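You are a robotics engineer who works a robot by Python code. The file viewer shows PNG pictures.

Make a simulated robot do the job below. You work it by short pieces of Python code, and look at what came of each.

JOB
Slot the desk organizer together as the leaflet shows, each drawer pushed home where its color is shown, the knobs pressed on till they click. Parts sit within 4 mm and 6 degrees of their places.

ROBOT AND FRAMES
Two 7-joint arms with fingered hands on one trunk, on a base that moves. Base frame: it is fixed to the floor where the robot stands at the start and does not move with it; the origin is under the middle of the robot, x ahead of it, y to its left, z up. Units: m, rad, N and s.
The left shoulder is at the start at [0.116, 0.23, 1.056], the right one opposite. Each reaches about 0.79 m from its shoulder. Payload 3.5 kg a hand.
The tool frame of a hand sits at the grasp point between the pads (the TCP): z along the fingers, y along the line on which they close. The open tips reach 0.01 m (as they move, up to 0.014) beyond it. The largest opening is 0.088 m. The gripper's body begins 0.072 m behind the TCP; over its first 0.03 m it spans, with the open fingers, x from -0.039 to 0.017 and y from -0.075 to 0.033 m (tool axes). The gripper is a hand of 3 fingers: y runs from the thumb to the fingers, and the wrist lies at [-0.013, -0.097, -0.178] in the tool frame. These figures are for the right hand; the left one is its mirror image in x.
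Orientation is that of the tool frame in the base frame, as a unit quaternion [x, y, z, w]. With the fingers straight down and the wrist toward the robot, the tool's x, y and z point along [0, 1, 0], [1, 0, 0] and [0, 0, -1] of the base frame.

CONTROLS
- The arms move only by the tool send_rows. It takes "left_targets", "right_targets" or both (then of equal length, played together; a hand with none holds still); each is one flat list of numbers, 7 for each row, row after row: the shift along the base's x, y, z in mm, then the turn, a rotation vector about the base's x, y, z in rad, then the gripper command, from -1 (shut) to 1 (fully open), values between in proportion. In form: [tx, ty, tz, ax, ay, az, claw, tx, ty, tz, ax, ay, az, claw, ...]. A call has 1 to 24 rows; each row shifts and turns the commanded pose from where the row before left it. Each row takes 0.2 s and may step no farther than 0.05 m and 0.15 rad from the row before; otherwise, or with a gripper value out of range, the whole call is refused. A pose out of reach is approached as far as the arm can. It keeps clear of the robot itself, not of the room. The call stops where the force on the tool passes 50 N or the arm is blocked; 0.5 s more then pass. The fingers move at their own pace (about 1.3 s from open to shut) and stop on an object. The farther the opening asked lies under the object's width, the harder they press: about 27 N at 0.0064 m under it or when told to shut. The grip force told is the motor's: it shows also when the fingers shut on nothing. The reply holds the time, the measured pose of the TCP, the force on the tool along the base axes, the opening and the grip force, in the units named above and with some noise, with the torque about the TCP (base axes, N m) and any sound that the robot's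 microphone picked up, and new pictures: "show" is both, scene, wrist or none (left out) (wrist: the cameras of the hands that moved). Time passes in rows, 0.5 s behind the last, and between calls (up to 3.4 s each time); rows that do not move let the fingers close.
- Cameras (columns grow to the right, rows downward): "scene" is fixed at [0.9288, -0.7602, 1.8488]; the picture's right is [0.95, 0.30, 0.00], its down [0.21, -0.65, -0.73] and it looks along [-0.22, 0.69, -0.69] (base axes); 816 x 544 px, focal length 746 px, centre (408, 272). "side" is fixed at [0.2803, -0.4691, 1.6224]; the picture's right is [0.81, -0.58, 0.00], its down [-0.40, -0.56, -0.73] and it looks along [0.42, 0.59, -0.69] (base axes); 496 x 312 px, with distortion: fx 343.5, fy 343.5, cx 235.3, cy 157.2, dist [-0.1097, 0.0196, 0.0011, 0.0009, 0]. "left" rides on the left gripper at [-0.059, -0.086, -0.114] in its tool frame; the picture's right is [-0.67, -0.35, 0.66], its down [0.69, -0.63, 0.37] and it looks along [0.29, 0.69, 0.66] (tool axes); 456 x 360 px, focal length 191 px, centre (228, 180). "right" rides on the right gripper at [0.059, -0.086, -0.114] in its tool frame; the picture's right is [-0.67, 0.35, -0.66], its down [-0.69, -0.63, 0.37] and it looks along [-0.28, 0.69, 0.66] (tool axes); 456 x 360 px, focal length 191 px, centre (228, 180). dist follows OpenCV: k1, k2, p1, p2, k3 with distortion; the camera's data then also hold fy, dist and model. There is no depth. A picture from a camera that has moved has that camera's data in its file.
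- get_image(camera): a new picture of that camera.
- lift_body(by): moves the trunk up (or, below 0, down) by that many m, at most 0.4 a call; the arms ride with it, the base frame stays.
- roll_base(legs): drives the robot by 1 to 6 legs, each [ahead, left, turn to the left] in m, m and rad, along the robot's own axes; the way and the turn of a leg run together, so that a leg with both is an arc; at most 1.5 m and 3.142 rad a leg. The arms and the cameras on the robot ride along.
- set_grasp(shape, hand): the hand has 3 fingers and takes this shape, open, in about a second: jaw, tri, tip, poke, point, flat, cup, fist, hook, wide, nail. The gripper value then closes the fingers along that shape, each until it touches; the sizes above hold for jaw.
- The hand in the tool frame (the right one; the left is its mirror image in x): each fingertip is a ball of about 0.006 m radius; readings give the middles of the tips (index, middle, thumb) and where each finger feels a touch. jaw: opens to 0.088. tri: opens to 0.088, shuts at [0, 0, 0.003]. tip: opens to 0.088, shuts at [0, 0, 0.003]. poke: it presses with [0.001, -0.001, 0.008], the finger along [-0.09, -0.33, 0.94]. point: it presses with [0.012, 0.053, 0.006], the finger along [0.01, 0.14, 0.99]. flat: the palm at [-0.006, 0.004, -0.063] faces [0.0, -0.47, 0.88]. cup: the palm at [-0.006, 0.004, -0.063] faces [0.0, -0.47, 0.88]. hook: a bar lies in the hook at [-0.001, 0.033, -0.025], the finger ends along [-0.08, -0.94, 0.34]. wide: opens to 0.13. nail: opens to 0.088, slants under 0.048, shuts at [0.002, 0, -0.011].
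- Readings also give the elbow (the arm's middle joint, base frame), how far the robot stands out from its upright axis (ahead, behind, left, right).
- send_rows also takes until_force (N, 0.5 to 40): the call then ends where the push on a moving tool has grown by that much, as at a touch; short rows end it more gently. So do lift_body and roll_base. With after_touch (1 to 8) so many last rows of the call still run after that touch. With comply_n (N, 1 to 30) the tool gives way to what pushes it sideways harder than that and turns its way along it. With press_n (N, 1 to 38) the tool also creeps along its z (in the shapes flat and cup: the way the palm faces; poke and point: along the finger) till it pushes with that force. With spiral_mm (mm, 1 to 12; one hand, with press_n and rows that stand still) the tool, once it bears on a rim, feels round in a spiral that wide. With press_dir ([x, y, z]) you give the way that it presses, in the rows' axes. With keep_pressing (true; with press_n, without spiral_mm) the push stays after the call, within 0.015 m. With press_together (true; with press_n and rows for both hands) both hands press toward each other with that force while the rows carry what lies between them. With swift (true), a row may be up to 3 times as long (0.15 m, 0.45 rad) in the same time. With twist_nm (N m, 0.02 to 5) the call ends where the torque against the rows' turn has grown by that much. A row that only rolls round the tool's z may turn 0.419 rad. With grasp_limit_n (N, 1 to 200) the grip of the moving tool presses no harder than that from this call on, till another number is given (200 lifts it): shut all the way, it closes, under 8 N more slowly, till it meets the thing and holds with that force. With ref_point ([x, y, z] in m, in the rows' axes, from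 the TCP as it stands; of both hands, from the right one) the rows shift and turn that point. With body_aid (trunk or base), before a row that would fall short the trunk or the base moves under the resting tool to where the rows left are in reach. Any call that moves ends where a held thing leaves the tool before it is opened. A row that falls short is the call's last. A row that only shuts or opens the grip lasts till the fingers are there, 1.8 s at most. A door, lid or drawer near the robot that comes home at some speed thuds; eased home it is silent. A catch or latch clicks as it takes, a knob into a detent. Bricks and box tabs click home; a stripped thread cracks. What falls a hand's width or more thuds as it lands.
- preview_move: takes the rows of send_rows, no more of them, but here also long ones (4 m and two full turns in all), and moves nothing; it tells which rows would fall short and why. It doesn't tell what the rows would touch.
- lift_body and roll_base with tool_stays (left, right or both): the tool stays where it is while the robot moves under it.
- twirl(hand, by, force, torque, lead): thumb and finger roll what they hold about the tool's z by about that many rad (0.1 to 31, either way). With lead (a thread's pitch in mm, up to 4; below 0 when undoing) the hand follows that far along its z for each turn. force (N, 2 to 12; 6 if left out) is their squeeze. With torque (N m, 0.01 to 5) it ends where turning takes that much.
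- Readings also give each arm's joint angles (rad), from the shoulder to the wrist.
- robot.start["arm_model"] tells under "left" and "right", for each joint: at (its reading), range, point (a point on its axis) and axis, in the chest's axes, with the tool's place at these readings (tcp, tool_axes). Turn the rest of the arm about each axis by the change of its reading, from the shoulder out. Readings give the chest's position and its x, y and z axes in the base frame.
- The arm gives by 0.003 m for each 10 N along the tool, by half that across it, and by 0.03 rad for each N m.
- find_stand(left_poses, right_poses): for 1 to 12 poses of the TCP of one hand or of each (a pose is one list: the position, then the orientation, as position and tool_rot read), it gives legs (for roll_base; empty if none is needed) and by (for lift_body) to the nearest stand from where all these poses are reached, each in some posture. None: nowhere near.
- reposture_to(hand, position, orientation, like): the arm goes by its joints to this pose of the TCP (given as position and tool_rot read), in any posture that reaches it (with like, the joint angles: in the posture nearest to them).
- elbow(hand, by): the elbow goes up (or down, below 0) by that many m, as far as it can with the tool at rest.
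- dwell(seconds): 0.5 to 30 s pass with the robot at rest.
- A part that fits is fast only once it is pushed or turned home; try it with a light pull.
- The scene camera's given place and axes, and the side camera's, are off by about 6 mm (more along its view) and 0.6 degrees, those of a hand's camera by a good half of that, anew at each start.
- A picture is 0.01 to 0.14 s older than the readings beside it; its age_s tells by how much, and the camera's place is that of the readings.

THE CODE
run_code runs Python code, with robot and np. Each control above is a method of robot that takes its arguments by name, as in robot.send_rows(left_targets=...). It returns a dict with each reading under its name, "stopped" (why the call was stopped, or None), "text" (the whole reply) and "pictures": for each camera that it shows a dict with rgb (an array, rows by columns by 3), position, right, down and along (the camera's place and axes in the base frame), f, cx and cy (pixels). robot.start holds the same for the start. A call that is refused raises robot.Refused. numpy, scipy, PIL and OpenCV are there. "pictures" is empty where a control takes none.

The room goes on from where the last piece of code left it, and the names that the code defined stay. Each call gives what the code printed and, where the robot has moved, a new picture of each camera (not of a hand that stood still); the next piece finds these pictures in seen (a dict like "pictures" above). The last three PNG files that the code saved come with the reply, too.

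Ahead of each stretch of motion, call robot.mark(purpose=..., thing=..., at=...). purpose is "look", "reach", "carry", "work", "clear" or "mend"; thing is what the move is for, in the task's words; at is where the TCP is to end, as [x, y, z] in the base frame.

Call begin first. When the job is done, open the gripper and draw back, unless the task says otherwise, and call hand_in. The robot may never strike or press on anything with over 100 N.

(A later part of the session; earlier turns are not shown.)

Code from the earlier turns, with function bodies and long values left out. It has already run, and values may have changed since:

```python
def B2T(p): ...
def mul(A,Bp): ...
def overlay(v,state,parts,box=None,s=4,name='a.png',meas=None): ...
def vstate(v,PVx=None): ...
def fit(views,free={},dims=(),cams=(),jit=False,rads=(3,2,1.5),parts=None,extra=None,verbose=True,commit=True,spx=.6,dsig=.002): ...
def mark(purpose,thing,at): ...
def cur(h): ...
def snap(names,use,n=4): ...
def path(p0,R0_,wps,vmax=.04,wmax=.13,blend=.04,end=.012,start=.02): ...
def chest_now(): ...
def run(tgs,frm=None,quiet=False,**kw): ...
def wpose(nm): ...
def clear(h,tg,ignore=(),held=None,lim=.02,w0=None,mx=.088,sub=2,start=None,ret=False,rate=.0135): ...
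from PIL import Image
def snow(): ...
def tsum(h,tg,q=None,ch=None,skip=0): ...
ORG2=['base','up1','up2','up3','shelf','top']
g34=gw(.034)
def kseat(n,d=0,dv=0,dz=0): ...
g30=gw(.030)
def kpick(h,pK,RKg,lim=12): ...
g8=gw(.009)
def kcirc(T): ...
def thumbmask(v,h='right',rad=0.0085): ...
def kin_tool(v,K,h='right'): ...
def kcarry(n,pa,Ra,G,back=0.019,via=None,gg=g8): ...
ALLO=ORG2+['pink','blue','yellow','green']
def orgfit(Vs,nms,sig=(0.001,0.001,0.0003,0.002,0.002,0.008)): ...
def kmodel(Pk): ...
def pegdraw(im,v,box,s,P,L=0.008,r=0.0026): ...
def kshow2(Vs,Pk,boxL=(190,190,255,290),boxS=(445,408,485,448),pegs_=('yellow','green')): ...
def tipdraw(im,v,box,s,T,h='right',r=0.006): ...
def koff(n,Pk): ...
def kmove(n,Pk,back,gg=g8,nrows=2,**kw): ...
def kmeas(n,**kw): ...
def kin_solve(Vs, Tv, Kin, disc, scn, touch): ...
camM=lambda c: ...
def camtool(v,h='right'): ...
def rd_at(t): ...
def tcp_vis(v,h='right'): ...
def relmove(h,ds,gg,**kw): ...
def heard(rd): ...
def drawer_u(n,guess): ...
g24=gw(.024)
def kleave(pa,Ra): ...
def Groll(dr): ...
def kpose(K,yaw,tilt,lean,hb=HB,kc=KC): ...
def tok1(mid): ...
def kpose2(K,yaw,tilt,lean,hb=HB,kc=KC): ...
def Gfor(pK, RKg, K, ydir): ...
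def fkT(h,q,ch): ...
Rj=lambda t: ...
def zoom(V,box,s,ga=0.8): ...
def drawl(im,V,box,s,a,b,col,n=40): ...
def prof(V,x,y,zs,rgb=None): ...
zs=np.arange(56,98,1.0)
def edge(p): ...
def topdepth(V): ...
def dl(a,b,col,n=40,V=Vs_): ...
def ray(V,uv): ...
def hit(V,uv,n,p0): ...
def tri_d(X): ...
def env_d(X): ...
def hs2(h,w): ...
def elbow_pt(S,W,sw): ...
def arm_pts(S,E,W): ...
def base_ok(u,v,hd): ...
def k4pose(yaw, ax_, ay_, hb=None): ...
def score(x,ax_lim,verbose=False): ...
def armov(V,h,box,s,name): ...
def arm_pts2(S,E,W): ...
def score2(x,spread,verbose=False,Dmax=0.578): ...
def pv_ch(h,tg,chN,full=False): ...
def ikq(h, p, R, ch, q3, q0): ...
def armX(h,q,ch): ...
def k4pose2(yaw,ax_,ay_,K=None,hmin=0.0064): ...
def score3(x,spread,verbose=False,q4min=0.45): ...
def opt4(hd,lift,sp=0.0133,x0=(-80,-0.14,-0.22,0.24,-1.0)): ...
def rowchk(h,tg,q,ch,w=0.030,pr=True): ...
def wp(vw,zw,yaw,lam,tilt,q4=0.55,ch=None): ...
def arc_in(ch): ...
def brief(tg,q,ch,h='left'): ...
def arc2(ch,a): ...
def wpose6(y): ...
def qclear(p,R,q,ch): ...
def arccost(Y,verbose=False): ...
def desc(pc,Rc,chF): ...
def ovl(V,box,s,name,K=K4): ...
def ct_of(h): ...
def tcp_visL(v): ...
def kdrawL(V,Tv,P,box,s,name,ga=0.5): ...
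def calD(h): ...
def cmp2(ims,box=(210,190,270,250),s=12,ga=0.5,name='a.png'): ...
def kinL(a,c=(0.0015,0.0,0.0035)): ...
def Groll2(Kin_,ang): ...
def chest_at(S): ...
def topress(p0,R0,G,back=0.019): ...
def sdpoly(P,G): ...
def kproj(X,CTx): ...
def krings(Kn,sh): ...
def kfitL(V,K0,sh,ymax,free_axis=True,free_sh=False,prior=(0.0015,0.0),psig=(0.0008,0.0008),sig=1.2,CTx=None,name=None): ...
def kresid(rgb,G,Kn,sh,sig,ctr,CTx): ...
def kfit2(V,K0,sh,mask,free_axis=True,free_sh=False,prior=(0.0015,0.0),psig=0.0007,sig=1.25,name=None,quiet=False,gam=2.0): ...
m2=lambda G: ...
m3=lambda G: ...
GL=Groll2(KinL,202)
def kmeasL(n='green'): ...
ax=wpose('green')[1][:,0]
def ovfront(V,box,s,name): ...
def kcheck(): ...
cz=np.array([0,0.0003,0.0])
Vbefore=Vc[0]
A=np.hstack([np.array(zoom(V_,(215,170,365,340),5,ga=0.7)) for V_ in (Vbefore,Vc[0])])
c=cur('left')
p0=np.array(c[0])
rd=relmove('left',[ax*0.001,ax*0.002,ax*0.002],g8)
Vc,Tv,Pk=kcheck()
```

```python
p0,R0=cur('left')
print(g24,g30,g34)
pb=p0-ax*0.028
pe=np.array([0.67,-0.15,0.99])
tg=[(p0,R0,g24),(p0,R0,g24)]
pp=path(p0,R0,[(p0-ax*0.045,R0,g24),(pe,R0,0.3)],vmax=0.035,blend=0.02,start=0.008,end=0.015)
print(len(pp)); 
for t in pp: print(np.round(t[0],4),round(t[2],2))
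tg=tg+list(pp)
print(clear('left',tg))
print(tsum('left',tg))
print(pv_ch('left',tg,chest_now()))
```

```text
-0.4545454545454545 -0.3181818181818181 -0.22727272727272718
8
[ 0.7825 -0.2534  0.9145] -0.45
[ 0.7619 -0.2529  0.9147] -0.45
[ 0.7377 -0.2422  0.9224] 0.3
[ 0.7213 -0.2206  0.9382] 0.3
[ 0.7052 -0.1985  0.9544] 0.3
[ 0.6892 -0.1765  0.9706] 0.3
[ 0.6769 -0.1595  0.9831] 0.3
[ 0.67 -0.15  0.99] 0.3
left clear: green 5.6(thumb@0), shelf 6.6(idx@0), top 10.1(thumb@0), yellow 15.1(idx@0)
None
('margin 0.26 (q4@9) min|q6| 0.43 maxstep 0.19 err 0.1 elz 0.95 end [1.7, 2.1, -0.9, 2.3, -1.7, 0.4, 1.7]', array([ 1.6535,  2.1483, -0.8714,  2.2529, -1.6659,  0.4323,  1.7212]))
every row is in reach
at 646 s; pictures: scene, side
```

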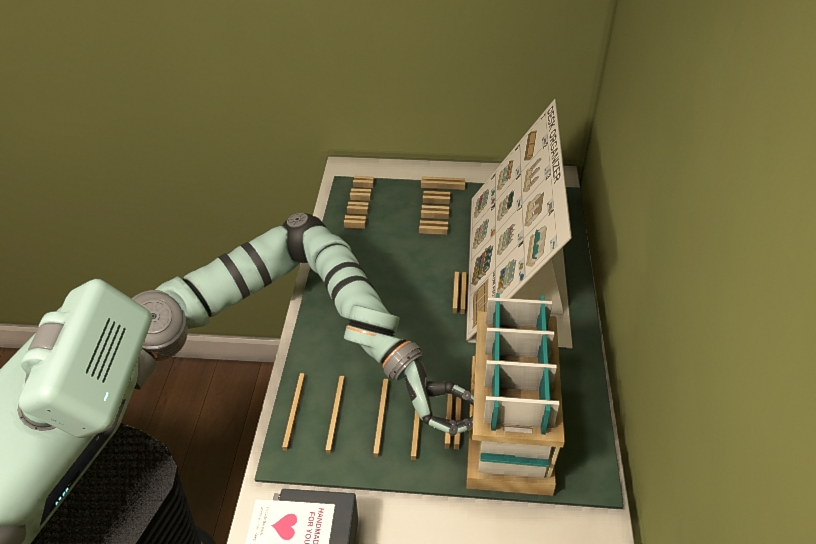

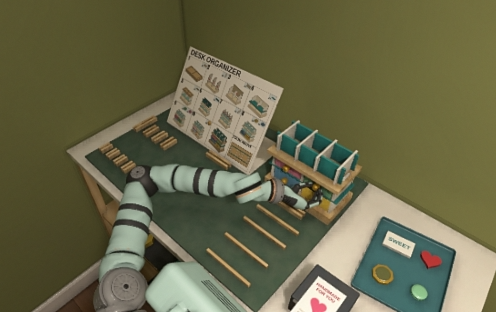

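```python
pp=path(p0,R0,[(p0-ax*0.045,R0,g24),(pe,R0,1.0)],vmax=0.035,blend=0.02,start=0.008,end=0.015)
tg=[(p0,R0,g24),(p0,R0,g24)]+list(pp)
print(clear('left',tg))
mark('clear','green knob, let go and draw back',pe)
rd=run({'left':tg})
```

```text
left clear: green 5.6(thumb@0), shelf 6.6(idx@0), top 10.1(thumb@0), yellow 15.1(idx@0)
None
left p [ 0.6708 -0.1499  0.9896] y [-0.112 -0.922 -0.371] z [ 0.993 -0.089 -0.079] F [-0.2  0.1 -0.2] M [0.   0.   0.02] w 0.0882 gf 0.0
   q [ 1.67  2.16 -0.88  2.26 -1.64  0.44  1.7 ] el [0.305 0.163 1.029] tips [[-0.0041, 0.0485, 0.0012], [0.0087, 0.0502, 0.0032], [0.0008, -0.0505, 0.001]]
  > left joints allow a turn about the tool's z of: [1.745, -0.175]
   err mm [ 0.8  0.1 -0.4] deg [-0.11 -0.05 -0.09]
at 650 s; pictures: scene, left, side
```

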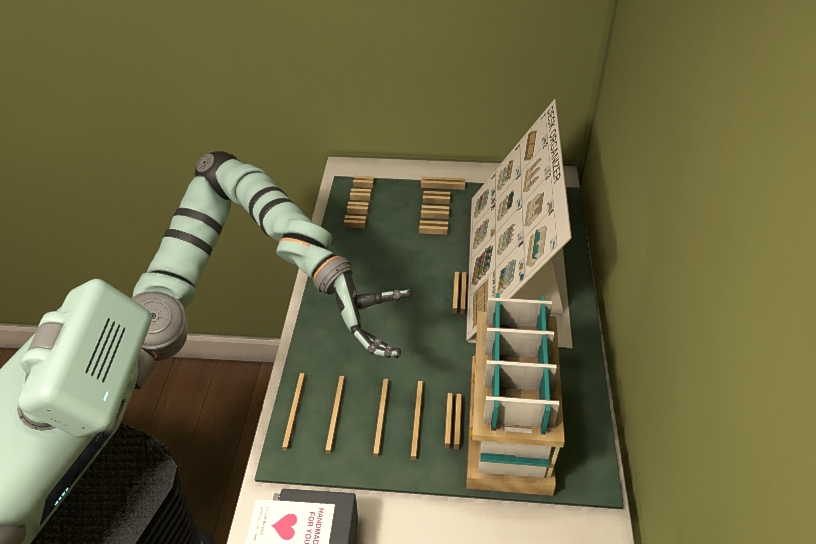

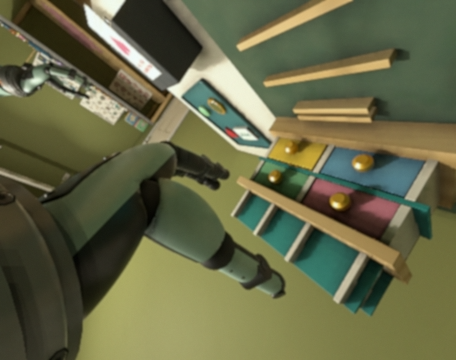

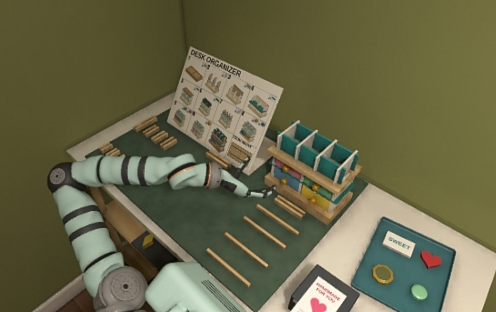

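```python
from PIL import Image
import cv2
def avg(cam,n=6):
    ims=[]
    for i in range(n):
        r=robot.get_image(camera=cam)
        P=r['pictures'][cam] if 'pictures' in r else r
        ims.append(np.asarray(P['rgb'],float))
    return np.mean(ims,0).clip(0,255).astype(np.uint8)
L=avg('left'); S=avg('side'); C=avg('scene')
a=Image.fromarray(L[90:340,210:456]).resize((246*4,250*4),Image.BICUBIC).rotate(180+20,Image.BICUBIC); a.save('a.png')
b=Image.fromarray(S[35:240,155:380]).resize((225*5,205*5),Image.BICUBIC); b.save('b.png')
c=Image.fromarray(C[90:510,440:600]).resize((160*3,420*3),Image.BICUBIC); c.save('c.png')
```

```text
at 650 s; pictures: a.png, b.png, c.png
```

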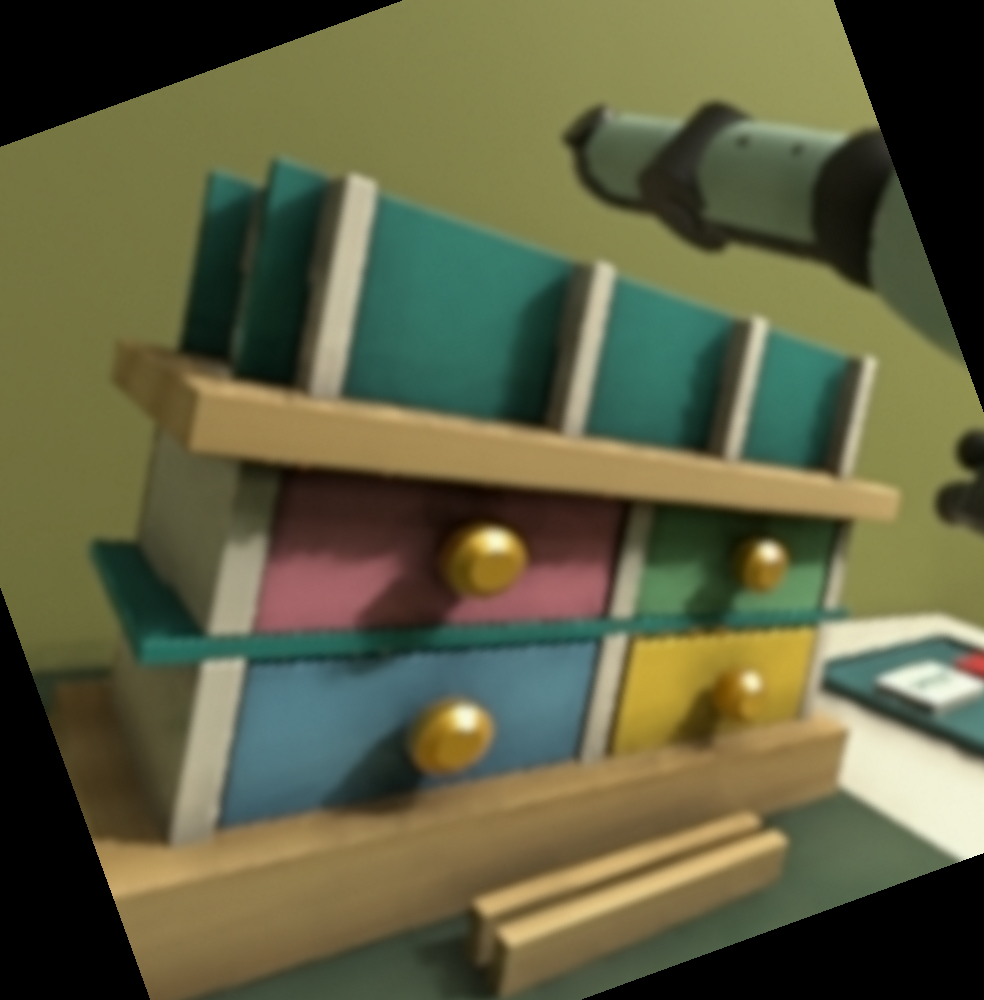

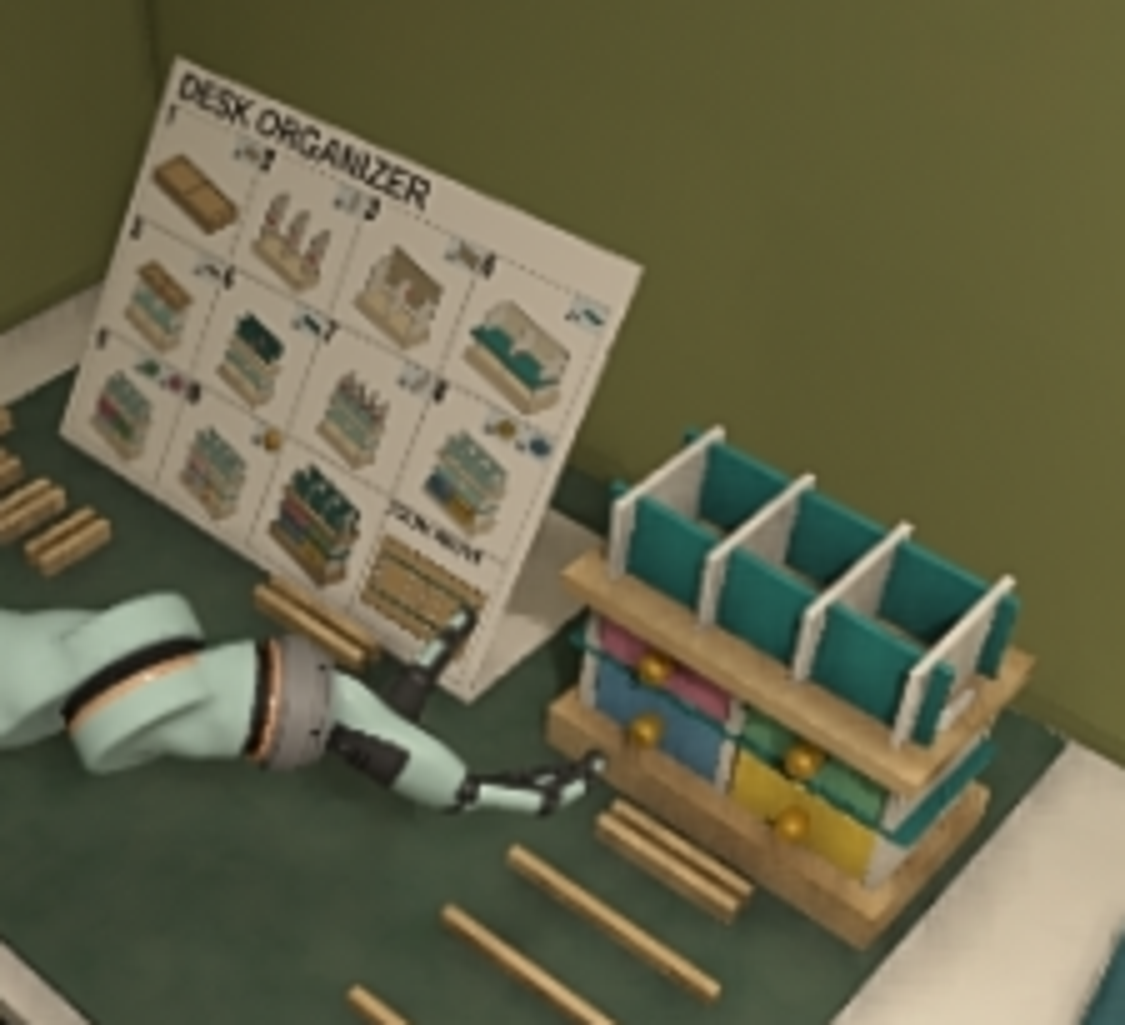

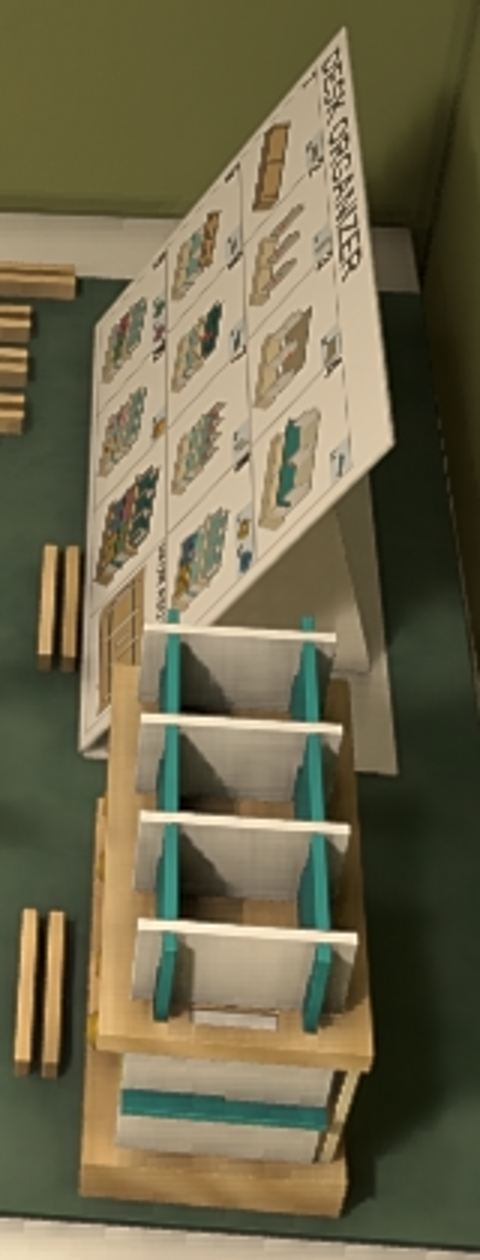

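```python
S0=np.asarray(robot.start['pictures']['side']['rgb']) if 'side' in robot.start['pictures'] else None
C0=np.asarray(robot.start['pictures']['scene']['rgb'])
print(list(robot.start['pictures'].keys()))
if S0 is not None:
    Image.fromarray(np.vstack([S0,S])).resize((992,1248),Image.BICUBIC).save('a.png')
Image.fromarray(np.vstack([C0,C])).save('b.png')
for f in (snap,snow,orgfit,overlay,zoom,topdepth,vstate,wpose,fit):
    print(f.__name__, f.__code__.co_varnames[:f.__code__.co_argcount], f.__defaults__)
print(type(ALLO), list(ALLO.keys()) if isinstance(ALLO,dict) else len(ALLO))
print(type(ORG2), list(ORG2.keys()) if isinstance(ORG2,dict) else len(ORG2))
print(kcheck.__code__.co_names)
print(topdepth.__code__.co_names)
```

```text
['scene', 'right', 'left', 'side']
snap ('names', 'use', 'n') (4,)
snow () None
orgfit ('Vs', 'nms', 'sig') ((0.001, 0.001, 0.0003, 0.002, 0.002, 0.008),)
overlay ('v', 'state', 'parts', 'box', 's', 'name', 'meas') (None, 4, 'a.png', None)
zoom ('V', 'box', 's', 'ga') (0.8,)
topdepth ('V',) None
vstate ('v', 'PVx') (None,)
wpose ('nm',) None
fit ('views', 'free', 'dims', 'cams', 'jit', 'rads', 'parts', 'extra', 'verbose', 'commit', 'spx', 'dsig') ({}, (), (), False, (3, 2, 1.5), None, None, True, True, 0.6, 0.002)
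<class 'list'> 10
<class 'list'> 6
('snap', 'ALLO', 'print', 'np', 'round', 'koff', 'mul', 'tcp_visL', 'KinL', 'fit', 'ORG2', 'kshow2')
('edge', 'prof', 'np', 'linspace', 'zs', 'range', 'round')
at 650 s; pictures: a.png, b.png
```

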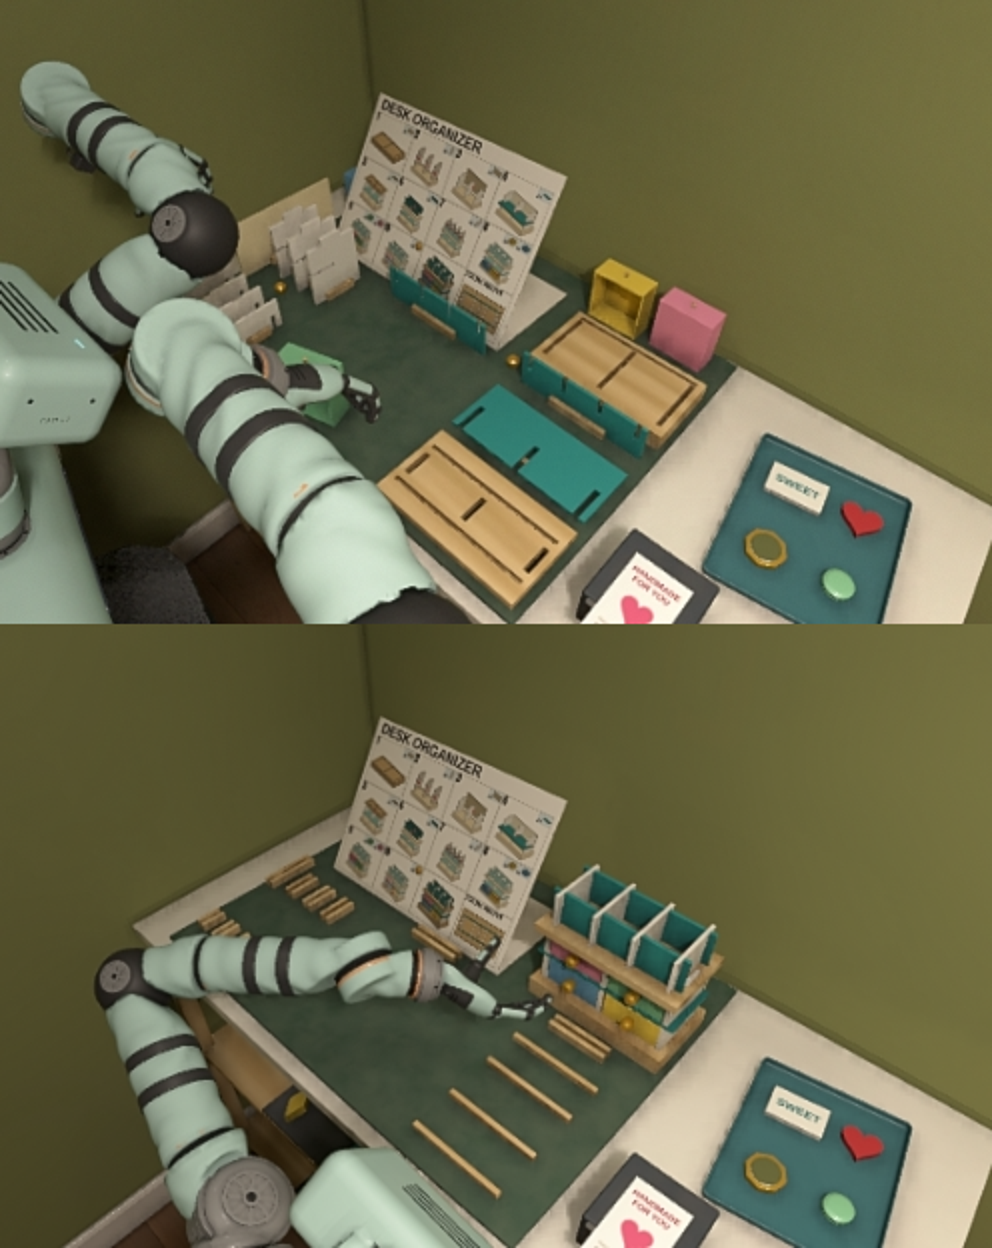

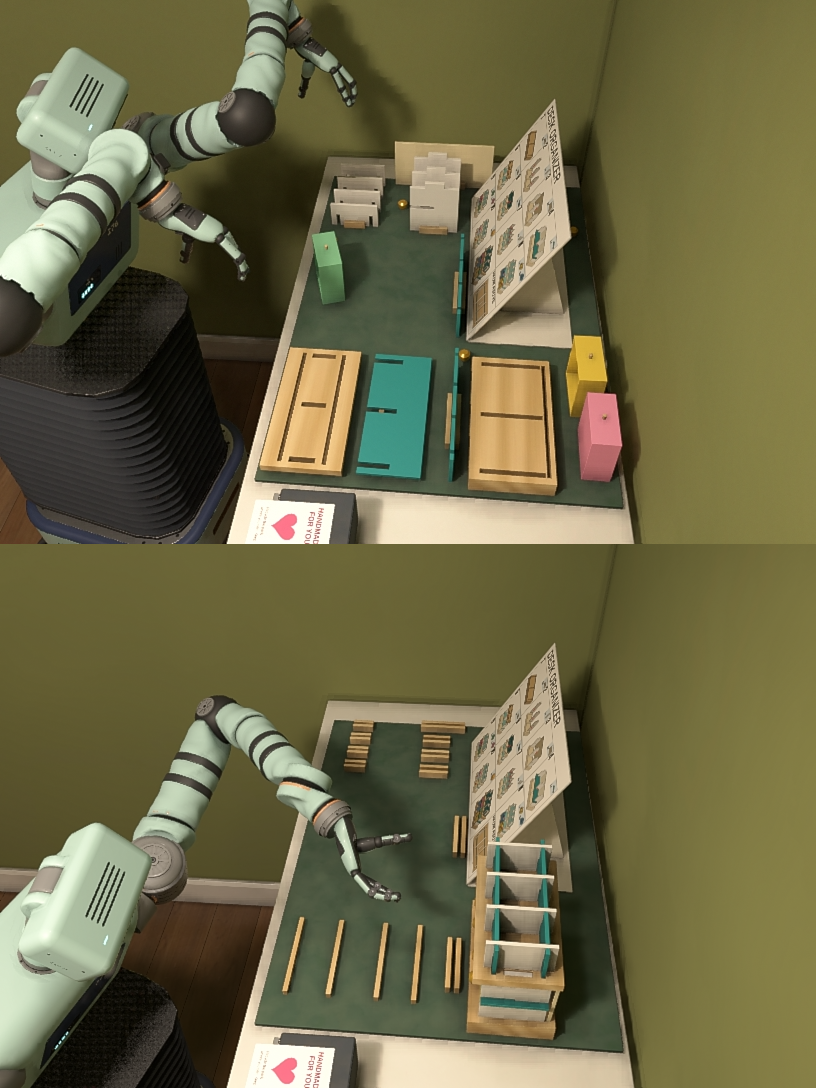

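```python
try:
    Vs=snap(['left','scene','side'],ALLO)
    V=Vs[0]
    try:
        fit([V],{},cams=(),jit=True,parts=ORG2,commit=True)
    except Exception as e: print('fit',e)
    try: print(topdepth(V))
    except Exception as e: print('td',e)
    print(type(V), list(V.keys()) if isinstance(V,dict) else dir(V))
    print(ALLO, ORG2)
except Exception as e:
    import traceback; traceback.print_exc()
```

```text
Traceback (most recent call last):
  File "code467", line 2, in <module>
    Vs=snap(['left','scene','side'],ALLO)
  File "<string>", line 27, in snap
  File "code11", line 128, in mkview
    return dict(name=name,cam=cam,f=cam['rgb'].astype(np.float32),caps=caps,sep={'left':2.8}.get(name,2.0))
                                    ~~~^^^^^^^
IndexError: only integers, slices (`:`), ellipsis (`...`), numpy.newaxis (`None`) and integer or boolean arrays are valid indices
at 650 s; pictures: none, as the robot has not moved
```

```python
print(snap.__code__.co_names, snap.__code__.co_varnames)
def avg(cam,n=6):
    ims=[]
    for i in range(n):
        r=robot.get_image(camera=cam)
        P=r['pictures'][cam] if 'pictures' in r else r
        ims.append(np.asarray(P['rgb'],float))
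    D=dict(P); D['rgb']=np.mean(ims,0).clip(0,255).round().astype(np.uint8)
    return D
try:
    Vs=snap(['left','scene','side'],ALLO)
    V=Vs[0]
    print(type(V), list(V.keys()))
    print(ALLO, ORG2)
    try:
        fit([V],{},cams=(),jit=True,parts=ORG2,commit=True)
    except Exception as e:
        import traceback; traceback.print_exc()
    try: print(topdepth(V))
    except Exception as e:
        import traceback; traceback.print_exc()
except Exception as e:
    import traceback; traceback.print_exc()
```

```text
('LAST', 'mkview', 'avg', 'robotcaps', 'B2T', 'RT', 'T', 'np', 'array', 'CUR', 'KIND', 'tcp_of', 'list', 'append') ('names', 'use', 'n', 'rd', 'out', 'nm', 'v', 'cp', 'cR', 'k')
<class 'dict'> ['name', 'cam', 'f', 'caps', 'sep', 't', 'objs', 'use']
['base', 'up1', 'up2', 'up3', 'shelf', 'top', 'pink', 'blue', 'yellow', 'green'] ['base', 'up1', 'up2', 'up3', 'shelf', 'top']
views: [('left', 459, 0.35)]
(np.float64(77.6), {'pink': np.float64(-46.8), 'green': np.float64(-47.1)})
at 650 s; pictures: none, as the robot has not moved
```

Request:
hand_in()

```text
Handed in.
```

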